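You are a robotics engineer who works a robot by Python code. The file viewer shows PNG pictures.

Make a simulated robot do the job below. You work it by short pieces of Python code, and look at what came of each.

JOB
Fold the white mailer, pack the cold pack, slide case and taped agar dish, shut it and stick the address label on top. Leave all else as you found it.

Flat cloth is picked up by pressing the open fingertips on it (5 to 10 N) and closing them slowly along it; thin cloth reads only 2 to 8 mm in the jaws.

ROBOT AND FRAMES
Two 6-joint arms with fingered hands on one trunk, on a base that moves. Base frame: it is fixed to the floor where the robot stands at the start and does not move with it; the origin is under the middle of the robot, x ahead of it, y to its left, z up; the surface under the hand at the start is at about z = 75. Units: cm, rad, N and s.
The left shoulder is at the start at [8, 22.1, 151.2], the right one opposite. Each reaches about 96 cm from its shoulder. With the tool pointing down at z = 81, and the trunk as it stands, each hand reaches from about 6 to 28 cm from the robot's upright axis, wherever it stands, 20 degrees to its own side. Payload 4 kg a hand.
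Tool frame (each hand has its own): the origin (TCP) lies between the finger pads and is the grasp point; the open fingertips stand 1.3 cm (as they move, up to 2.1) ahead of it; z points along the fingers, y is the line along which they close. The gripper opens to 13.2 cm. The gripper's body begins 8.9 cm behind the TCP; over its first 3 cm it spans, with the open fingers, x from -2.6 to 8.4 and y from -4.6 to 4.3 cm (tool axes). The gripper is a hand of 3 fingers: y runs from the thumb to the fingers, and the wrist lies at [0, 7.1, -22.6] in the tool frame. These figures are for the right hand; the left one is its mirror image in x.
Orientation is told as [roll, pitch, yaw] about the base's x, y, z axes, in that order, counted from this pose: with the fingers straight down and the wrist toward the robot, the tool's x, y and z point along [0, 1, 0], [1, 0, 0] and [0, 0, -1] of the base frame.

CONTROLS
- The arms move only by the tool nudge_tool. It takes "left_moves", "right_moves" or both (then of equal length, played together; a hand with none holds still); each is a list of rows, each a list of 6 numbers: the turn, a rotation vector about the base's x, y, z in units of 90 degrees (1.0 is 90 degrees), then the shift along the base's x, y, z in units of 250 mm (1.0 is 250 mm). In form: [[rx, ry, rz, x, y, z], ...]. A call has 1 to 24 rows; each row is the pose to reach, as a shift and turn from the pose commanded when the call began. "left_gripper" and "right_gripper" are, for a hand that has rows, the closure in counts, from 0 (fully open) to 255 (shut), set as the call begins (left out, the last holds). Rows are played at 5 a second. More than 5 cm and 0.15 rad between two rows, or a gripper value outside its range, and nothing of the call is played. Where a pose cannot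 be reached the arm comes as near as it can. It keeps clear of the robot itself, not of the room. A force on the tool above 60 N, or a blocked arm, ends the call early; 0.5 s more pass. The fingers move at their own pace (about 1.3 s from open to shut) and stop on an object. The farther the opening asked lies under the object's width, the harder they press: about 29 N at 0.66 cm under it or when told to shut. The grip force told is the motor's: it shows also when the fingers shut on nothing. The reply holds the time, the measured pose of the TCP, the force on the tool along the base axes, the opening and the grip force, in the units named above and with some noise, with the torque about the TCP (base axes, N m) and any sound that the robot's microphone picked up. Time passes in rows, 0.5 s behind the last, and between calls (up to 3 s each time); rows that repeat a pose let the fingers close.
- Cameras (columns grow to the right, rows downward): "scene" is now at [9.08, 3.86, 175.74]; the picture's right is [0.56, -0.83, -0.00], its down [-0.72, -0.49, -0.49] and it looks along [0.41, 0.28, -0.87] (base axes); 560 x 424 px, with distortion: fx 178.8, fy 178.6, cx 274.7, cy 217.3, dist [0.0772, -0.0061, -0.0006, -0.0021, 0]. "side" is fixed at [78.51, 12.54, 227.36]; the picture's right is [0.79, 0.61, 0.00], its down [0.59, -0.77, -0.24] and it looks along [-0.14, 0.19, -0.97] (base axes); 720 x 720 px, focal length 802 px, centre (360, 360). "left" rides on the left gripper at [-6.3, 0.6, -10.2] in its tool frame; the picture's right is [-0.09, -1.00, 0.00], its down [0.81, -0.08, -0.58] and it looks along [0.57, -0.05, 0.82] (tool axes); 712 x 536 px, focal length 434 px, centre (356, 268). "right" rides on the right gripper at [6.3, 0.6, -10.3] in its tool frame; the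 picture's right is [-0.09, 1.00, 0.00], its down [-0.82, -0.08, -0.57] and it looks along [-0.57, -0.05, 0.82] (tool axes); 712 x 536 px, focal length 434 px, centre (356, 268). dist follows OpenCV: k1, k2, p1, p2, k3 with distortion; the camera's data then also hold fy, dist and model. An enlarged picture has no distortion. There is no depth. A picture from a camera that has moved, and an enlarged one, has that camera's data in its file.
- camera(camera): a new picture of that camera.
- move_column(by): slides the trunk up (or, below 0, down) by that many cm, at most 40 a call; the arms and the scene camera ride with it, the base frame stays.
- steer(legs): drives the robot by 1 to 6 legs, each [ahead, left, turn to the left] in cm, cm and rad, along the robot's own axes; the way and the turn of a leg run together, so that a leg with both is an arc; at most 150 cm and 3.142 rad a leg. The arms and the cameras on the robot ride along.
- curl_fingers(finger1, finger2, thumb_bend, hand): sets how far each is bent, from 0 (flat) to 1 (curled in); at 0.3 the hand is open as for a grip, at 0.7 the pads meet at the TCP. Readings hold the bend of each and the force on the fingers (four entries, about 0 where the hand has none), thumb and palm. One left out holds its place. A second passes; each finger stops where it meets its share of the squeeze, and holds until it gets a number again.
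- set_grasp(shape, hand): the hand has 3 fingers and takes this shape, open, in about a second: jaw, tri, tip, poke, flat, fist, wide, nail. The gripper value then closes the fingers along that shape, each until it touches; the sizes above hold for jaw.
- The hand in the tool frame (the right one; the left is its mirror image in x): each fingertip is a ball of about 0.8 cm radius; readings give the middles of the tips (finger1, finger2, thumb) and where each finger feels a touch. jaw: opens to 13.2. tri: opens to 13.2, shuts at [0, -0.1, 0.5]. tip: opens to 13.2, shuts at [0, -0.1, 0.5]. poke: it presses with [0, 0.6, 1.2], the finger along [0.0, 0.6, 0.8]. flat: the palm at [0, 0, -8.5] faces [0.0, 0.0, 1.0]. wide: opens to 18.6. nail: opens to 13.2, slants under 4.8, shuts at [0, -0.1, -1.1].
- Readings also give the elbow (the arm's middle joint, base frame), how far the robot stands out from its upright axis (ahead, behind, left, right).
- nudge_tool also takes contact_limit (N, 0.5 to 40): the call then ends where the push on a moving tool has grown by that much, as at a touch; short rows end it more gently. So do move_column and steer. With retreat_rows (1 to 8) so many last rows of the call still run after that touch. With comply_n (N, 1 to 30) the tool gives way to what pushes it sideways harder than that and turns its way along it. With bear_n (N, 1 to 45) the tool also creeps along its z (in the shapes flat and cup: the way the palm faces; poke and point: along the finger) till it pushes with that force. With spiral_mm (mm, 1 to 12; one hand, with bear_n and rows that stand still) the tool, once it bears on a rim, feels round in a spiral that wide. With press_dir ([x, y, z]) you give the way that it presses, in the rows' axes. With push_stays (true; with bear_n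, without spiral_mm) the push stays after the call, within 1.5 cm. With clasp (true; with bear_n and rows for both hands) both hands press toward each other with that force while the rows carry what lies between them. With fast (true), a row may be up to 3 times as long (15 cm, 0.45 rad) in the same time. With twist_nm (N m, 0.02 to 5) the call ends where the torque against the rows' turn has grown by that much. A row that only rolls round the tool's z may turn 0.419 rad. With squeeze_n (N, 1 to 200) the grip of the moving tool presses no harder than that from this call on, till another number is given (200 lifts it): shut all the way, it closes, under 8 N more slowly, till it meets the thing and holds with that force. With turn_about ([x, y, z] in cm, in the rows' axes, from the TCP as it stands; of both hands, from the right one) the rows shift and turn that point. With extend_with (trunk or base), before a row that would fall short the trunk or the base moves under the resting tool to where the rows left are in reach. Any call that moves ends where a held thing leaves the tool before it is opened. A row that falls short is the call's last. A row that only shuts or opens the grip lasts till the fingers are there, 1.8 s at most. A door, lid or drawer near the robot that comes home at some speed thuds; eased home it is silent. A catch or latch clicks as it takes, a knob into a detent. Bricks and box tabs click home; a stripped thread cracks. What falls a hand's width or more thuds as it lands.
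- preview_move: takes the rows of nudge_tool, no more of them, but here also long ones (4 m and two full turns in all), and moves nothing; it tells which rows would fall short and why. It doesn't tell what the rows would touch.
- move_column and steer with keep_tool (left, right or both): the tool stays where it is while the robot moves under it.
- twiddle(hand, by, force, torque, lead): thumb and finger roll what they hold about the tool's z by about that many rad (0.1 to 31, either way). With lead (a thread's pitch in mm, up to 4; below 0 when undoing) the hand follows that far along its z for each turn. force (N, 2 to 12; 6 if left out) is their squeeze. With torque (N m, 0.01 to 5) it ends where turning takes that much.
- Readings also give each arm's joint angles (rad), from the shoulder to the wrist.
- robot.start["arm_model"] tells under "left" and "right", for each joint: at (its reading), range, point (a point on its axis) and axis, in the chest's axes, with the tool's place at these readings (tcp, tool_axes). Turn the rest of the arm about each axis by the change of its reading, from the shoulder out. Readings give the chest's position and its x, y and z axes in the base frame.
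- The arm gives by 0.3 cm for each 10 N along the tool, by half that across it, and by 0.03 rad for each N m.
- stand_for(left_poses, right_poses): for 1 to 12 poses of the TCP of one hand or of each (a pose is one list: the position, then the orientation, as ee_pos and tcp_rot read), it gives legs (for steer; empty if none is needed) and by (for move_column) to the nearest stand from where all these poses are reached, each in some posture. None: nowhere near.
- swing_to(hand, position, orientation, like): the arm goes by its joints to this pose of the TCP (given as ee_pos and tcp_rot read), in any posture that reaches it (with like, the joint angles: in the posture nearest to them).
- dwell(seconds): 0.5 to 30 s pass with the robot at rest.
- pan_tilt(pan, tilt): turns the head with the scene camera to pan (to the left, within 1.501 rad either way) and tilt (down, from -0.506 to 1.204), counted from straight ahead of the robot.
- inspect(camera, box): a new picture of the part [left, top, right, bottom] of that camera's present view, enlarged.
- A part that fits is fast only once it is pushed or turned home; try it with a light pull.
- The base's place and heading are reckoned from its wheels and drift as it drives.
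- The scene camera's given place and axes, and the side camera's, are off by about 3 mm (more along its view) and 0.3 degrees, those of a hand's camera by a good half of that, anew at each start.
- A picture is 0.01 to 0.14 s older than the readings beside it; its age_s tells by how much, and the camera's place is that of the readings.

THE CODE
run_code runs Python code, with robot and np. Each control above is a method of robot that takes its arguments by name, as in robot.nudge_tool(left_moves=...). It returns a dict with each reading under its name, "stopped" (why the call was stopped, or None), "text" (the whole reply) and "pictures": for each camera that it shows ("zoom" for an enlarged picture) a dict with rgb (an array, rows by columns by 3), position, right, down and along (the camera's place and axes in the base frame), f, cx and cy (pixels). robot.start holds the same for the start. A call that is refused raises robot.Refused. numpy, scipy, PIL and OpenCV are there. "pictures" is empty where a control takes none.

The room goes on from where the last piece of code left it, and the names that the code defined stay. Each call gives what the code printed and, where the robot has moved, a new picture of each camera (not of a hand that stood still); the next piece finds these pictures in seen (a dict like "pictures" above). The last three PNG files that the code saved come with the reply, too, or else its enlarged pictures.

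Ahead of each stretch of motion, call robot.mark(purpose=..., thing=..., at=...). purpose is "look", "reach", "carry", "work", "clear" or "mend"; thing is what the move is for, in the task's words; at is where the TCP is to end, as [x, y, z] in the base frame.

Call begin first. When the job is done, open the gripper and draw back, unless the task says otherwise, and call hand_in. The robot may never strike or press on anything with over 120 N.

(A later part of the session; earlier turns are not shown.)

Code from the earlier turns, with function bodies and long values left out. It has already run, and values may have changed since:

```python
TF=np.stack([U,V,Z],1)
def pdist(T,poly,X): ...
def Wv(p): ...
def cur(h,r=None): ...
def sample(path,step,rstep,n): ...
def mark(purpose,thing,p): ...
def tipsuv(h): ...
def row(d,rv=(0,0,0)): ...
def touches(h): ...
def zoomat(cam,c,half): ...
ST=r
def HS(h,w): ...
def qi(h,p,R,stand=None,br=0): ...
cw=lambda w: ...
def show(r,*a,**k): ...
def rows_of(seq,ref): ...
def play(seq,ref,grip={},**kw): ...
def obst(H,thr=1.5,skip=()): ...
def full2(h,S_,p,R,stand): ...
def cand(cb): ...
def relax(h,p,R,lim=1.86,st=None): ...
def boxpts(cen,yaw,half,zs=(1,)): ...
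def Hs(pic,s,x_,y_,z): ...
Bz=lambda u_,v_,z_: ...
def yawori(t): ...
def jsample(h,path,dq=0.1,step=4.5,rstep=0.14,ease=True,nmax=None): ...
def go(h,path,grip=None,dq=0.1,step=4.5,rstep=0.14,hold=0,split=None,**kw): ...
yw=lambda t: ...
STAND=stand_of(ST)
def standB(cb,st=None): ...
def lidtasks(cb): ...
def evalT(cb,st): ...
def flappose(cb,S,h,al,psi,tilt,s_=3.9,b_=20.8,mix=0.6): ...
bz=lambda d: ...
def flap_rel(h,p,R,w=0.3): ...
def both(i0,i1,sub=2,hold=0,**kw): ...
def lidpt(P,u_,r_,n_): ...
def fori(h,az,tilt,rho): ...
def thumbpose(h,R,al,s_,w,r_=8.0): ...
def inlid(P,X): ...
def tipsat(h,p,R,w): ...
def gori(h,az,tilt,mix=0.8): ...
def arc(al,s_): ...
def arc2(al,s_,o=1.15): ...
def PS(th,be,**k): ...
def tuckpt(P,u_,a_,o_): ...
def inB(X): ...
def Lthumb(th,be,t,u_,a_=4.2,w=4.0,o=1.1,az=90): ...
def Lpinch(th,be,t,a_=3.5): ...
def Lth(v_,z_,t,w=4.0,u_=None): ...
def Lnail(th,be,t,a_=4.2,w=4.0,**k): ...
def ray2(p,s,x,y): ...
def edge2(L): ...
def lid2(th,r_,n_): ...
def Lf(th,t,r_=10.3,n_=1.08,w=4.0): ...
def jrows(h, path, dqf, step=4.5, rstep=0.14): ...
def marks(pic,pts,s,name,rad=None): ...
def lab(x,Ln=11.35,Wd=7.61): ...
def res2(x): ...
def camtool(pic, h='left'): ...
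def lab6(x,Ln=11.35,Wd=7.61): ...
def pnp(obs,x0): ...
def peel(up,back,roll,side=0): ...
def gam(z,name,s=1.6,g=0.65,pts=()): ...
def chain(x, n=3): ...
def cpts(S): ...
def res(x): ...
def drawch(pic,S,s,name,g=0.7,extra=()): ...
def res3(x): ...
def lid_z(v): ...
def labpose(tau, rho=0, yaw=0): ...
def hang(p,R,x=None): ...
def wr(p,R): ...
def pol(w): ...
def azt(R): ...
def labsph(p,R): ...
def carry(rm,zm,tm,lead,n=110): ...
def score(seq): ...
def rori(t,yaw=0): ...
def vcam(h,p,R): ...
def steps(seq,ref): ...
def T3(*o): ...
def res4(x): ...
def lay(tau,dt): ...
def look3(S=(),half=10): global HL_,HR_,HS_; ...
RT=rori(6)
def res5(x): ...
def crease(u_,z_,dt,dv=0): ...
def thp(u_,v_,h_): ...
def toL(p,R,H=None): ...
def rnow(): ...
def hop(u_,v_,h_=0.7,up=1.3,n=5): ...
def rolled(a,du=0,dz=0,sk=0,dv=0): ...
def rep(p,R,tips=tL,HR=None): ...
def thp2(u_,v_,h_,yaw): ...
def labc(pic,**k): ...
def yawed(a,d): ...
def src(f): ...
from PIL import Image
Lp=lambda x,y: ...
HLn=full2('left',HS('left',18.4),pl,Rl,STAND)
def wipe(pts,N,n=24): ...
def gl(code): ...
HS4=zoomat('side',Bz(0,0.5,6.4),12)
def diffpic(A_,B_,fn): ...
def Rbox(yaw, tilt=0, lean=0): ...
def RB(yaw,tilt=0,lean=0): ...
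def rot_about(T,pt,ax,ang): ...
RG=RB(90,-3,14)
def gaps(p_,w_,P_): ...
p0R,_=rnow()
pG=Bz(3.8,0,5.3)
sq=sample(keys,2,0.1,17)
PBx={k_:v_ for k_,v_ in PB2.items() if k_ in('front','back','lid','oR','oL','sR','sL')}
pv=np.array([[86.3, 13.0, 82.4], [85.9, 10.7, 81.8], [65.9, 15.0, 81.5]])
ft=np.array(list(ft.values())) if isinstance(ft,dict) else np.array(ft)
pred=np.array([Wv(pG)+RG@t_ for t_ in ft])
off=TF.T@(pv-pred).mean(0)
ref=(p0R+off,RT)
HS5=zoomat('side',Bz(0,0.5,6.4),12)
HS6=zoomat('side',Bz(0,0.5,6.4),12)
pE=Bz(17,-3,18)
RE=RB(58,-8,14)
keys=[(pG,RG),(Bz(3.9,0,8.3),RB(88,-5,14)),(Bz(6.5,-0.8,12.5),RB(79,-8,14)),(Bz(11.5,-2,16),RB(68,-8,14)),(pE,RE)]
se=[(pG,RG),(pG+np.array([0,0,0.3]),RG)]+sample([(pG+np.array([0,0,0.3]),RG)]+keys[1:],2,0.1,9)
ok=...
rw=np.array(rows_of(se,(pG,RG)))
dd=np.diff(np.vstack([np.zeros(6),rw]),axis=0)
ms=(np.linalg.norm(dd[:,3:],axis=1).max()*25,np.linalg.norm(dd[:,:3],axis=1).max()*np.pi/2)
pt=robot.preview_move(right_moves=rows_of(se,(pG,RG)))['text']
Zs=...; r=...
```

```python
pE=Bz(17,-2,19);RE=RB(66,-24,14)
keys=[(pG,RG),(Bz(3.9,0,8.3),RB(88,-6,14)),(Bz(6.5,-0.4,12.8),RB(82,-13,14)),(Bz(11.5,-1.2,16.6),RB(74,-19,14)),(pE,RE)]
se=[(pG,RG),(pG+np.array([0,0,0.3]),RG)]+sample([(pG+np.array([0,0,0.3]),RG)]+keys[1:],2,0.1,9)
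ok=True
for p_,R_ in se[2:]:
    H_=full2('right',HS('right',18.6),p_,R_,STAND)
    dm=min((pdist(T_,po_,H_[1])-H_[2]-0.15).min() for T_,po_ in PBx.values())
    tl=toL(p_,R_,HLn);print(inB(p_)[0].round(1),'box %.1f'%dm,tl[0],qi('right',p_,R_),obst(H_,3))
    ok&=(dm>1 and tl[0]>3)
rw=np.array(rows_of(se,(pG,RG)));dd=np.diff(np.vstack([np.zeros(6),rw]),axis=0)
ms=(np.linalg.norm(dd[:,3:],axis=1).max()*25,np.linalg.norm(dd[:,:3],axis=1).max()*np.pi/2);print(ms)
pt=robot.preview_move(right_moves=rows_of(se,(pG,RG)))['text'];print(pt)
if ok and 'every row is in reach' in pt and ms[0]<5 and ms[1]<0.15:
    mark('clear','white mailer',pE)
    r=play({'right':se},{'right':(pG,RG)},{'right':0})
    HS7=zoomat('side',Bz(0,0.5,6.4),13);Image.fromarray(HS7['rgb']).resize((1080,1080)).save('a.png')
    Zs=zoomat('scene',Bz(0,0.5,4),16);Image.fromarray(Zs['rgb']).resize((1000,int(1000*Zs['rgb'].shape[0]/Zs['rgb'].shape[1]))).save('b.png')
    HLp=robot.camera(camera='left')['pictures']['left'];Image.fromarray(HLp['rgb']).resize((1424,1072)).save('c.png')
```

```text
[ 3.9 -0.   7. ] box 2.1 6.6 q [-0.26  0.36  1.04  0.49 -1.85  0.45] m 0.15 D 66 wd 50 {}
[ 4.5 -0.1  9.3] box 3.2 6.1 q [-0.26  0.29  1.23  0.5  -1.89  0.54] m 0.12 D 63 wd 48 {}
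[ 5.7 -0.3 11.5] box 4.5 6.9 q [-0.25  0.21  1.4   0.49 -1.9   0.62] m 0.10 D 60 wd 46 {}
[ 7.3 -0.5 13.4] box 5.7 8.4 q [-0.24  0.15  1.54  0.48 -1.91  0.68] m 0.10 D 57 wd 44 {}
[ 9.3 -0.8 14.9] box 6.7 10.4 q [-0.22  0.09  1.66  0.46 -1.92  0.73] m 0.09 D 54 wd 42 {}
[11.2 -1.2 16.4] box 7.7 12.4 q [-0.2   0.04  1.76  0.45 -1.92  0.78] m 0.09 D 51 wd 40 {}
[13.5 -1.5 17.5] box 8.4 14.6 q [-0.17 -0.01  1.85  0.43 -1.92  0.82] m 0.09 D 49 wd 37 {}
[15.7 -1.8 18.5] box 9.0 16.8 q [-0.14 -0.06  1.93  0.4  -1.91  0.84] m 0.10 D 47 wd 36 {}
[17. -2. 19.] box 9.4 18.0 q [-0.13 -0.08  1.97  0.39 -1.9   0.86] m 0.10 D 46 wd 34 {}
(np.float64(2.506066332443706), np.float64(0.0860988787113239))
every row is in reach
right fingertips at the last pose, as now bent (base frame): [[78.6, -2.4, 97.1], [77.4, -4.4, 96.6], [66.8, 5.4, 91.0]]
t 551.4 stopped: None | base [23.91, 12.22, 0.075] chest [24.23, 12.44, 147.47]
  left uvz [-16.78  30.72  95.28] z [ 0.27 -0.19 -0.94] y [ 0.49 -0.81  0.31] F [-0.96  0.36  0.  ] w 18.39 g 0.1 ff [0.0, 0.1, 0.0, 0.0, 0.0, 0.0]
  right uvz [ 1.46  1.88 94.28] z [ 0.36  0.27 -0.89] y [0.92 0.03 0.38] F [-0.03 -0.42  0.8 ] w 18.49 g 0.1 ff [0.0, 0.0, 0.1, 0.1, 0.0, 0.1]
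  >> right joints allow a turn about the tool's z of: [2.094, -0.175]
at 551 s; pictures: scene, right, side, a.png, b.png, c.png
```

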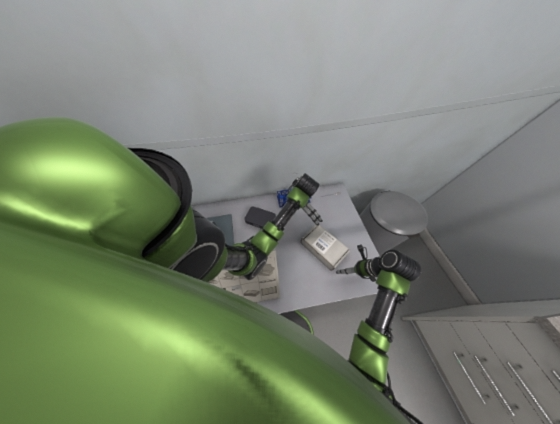

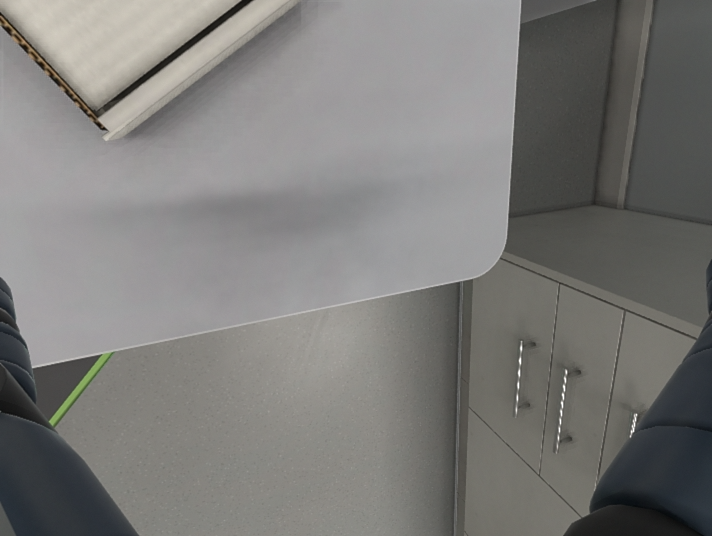

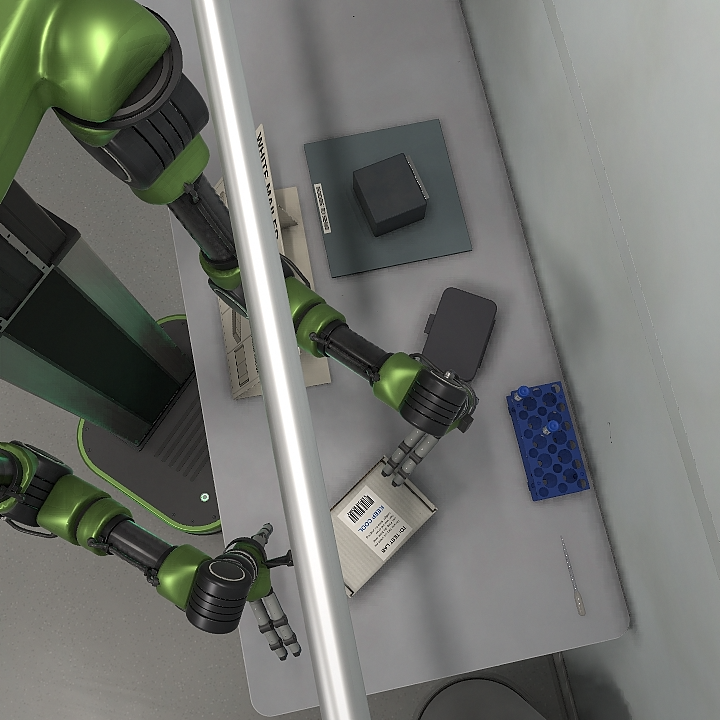

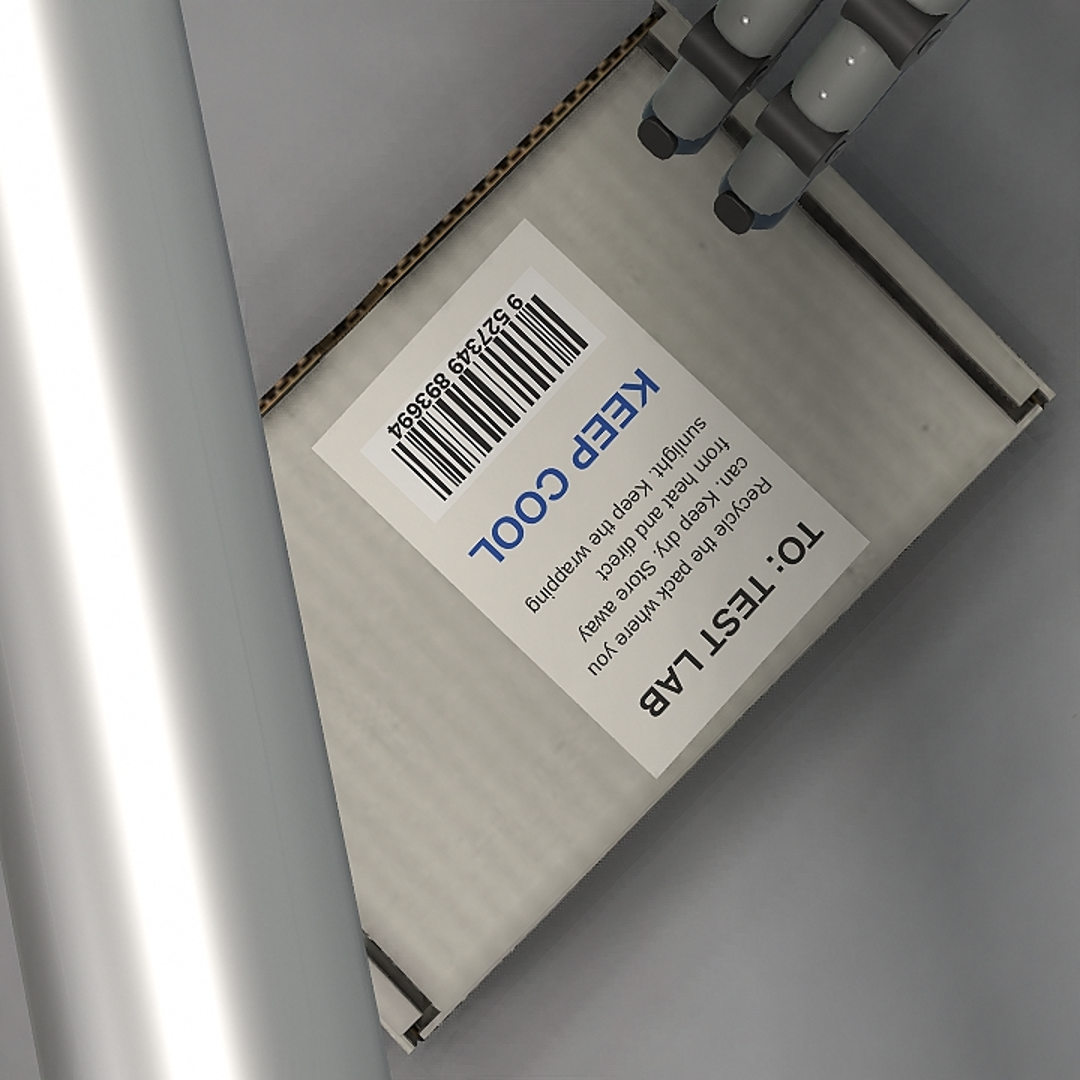

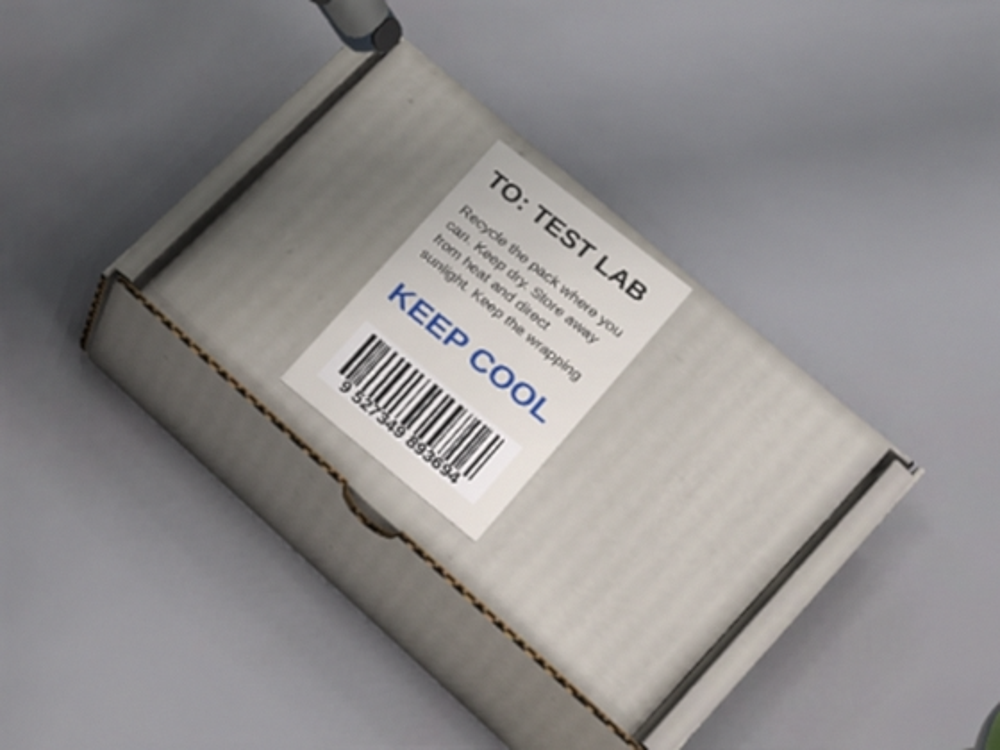

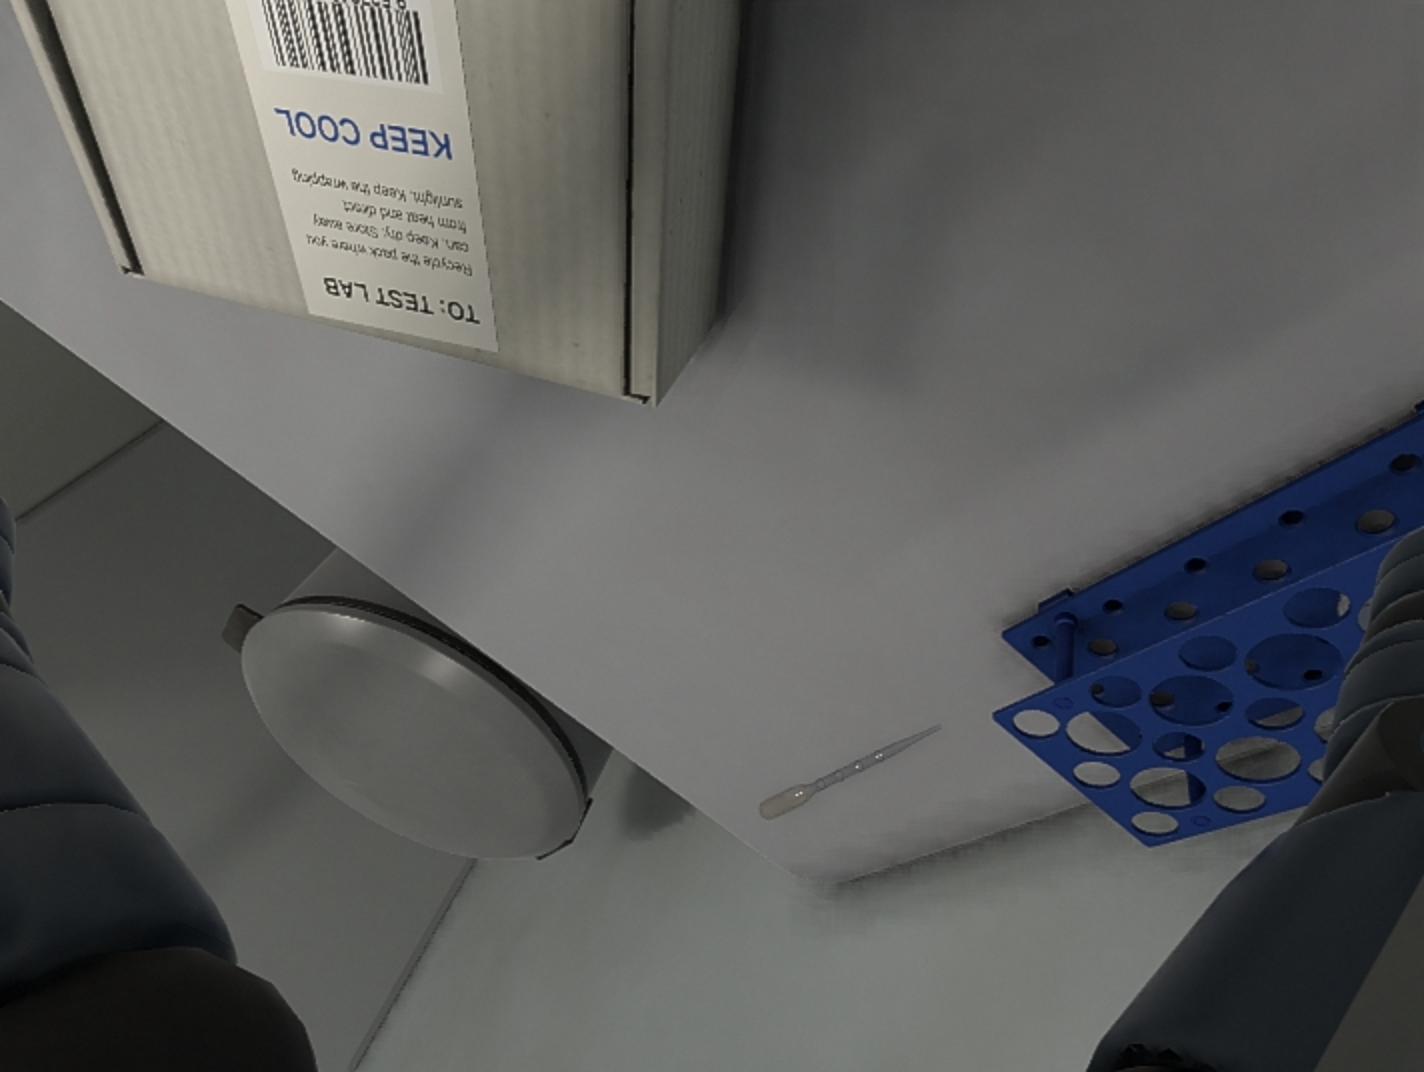

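```python
s0=robot.start['pictures']['side'] if 'pictures' in robot.start else robot.start['side']
s1=robot.camera(camera='side')['pictures']['side']
Image.fromarray(np.hstack([s0['rgb'],s1['rgb']])).save('a.png')
diffpic(s0,s1,'b.png')
print(tipsuv('left'),tipsuv('right'))
```

```text
[[-13.13  22.09  99.36]
 [-11.12  23.32  99.62]
 [-22.15  39.27  93.54]] [[10.3   3.09 99.65]
 [10.55  0.73 98.85]
 [-8.46  1.17 91.57]]
at 551 s; pictures: a.png, b.png
```

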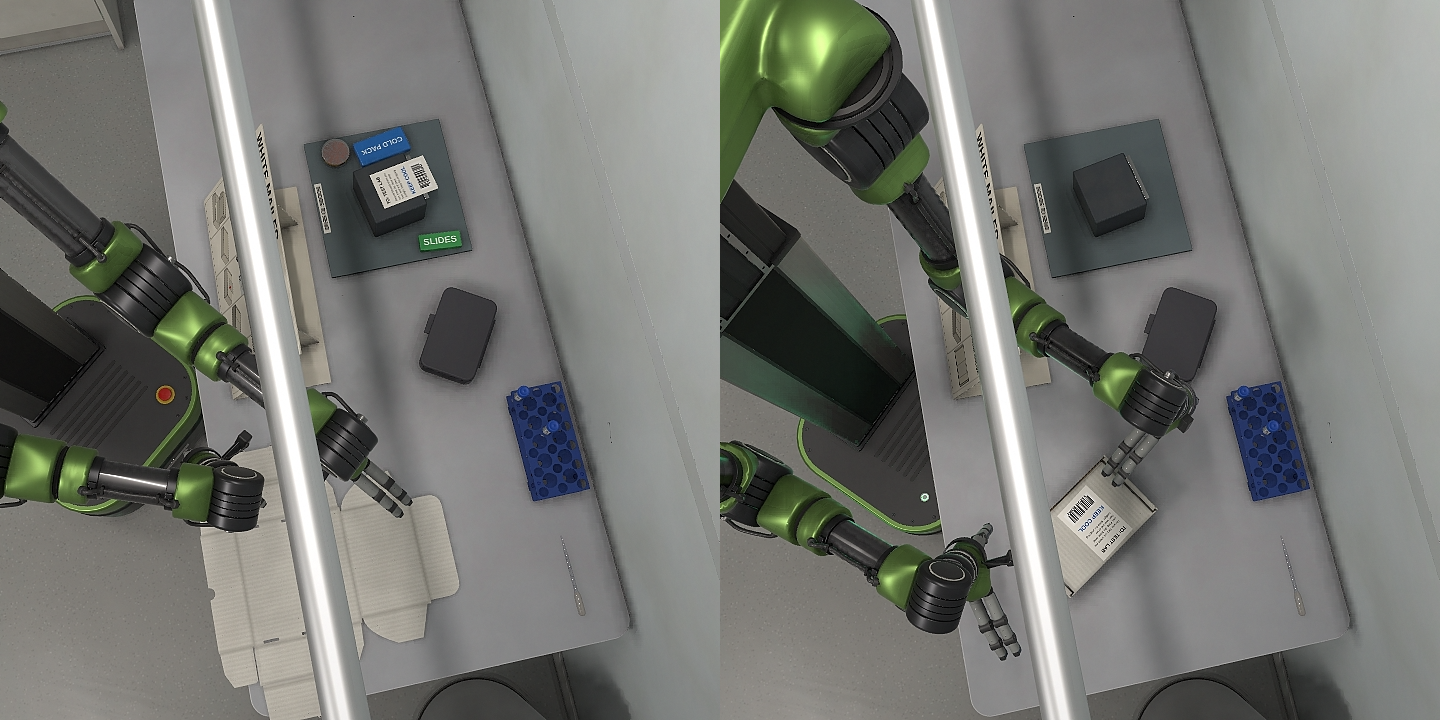

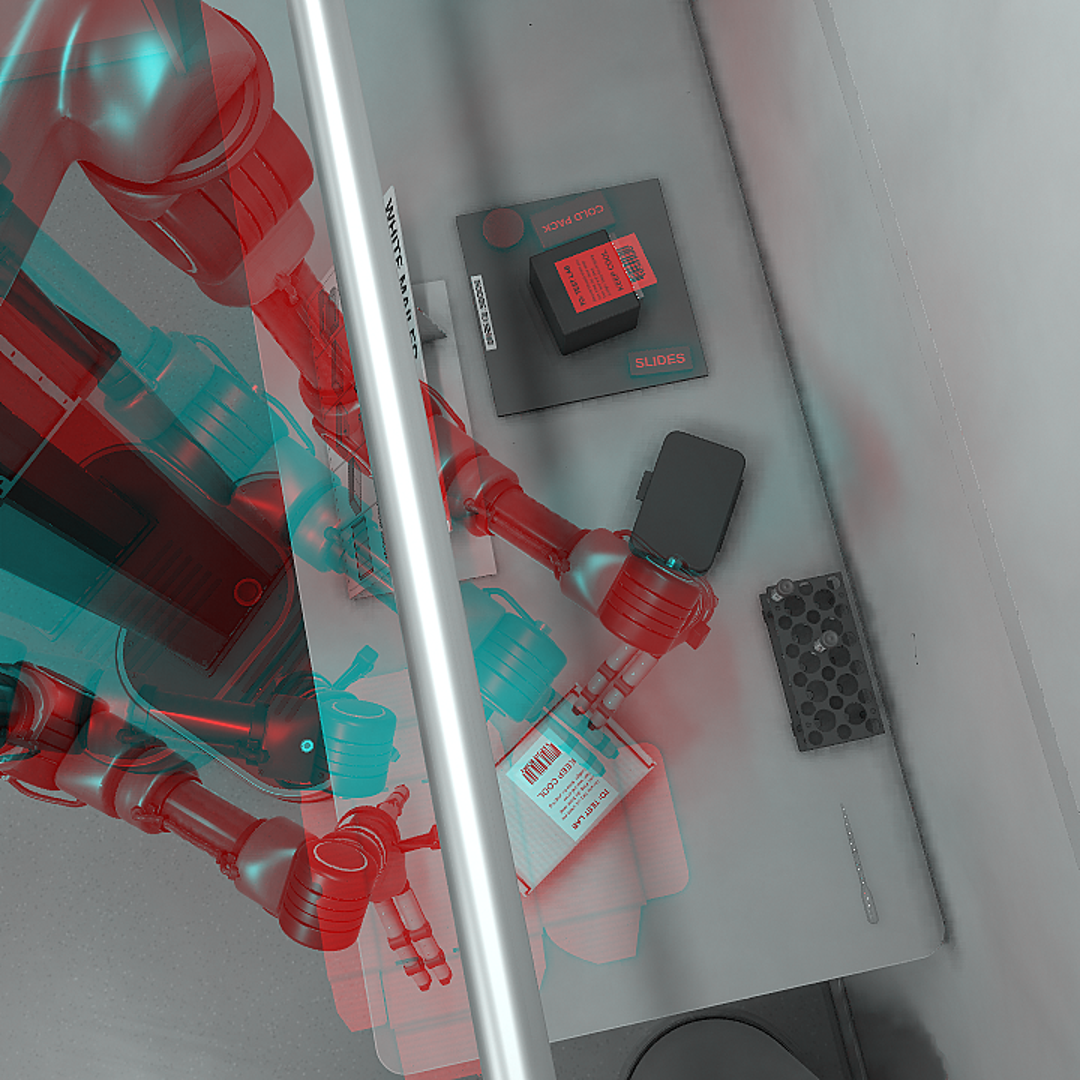

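Request:
hand_in()

```text
Handed in.
```

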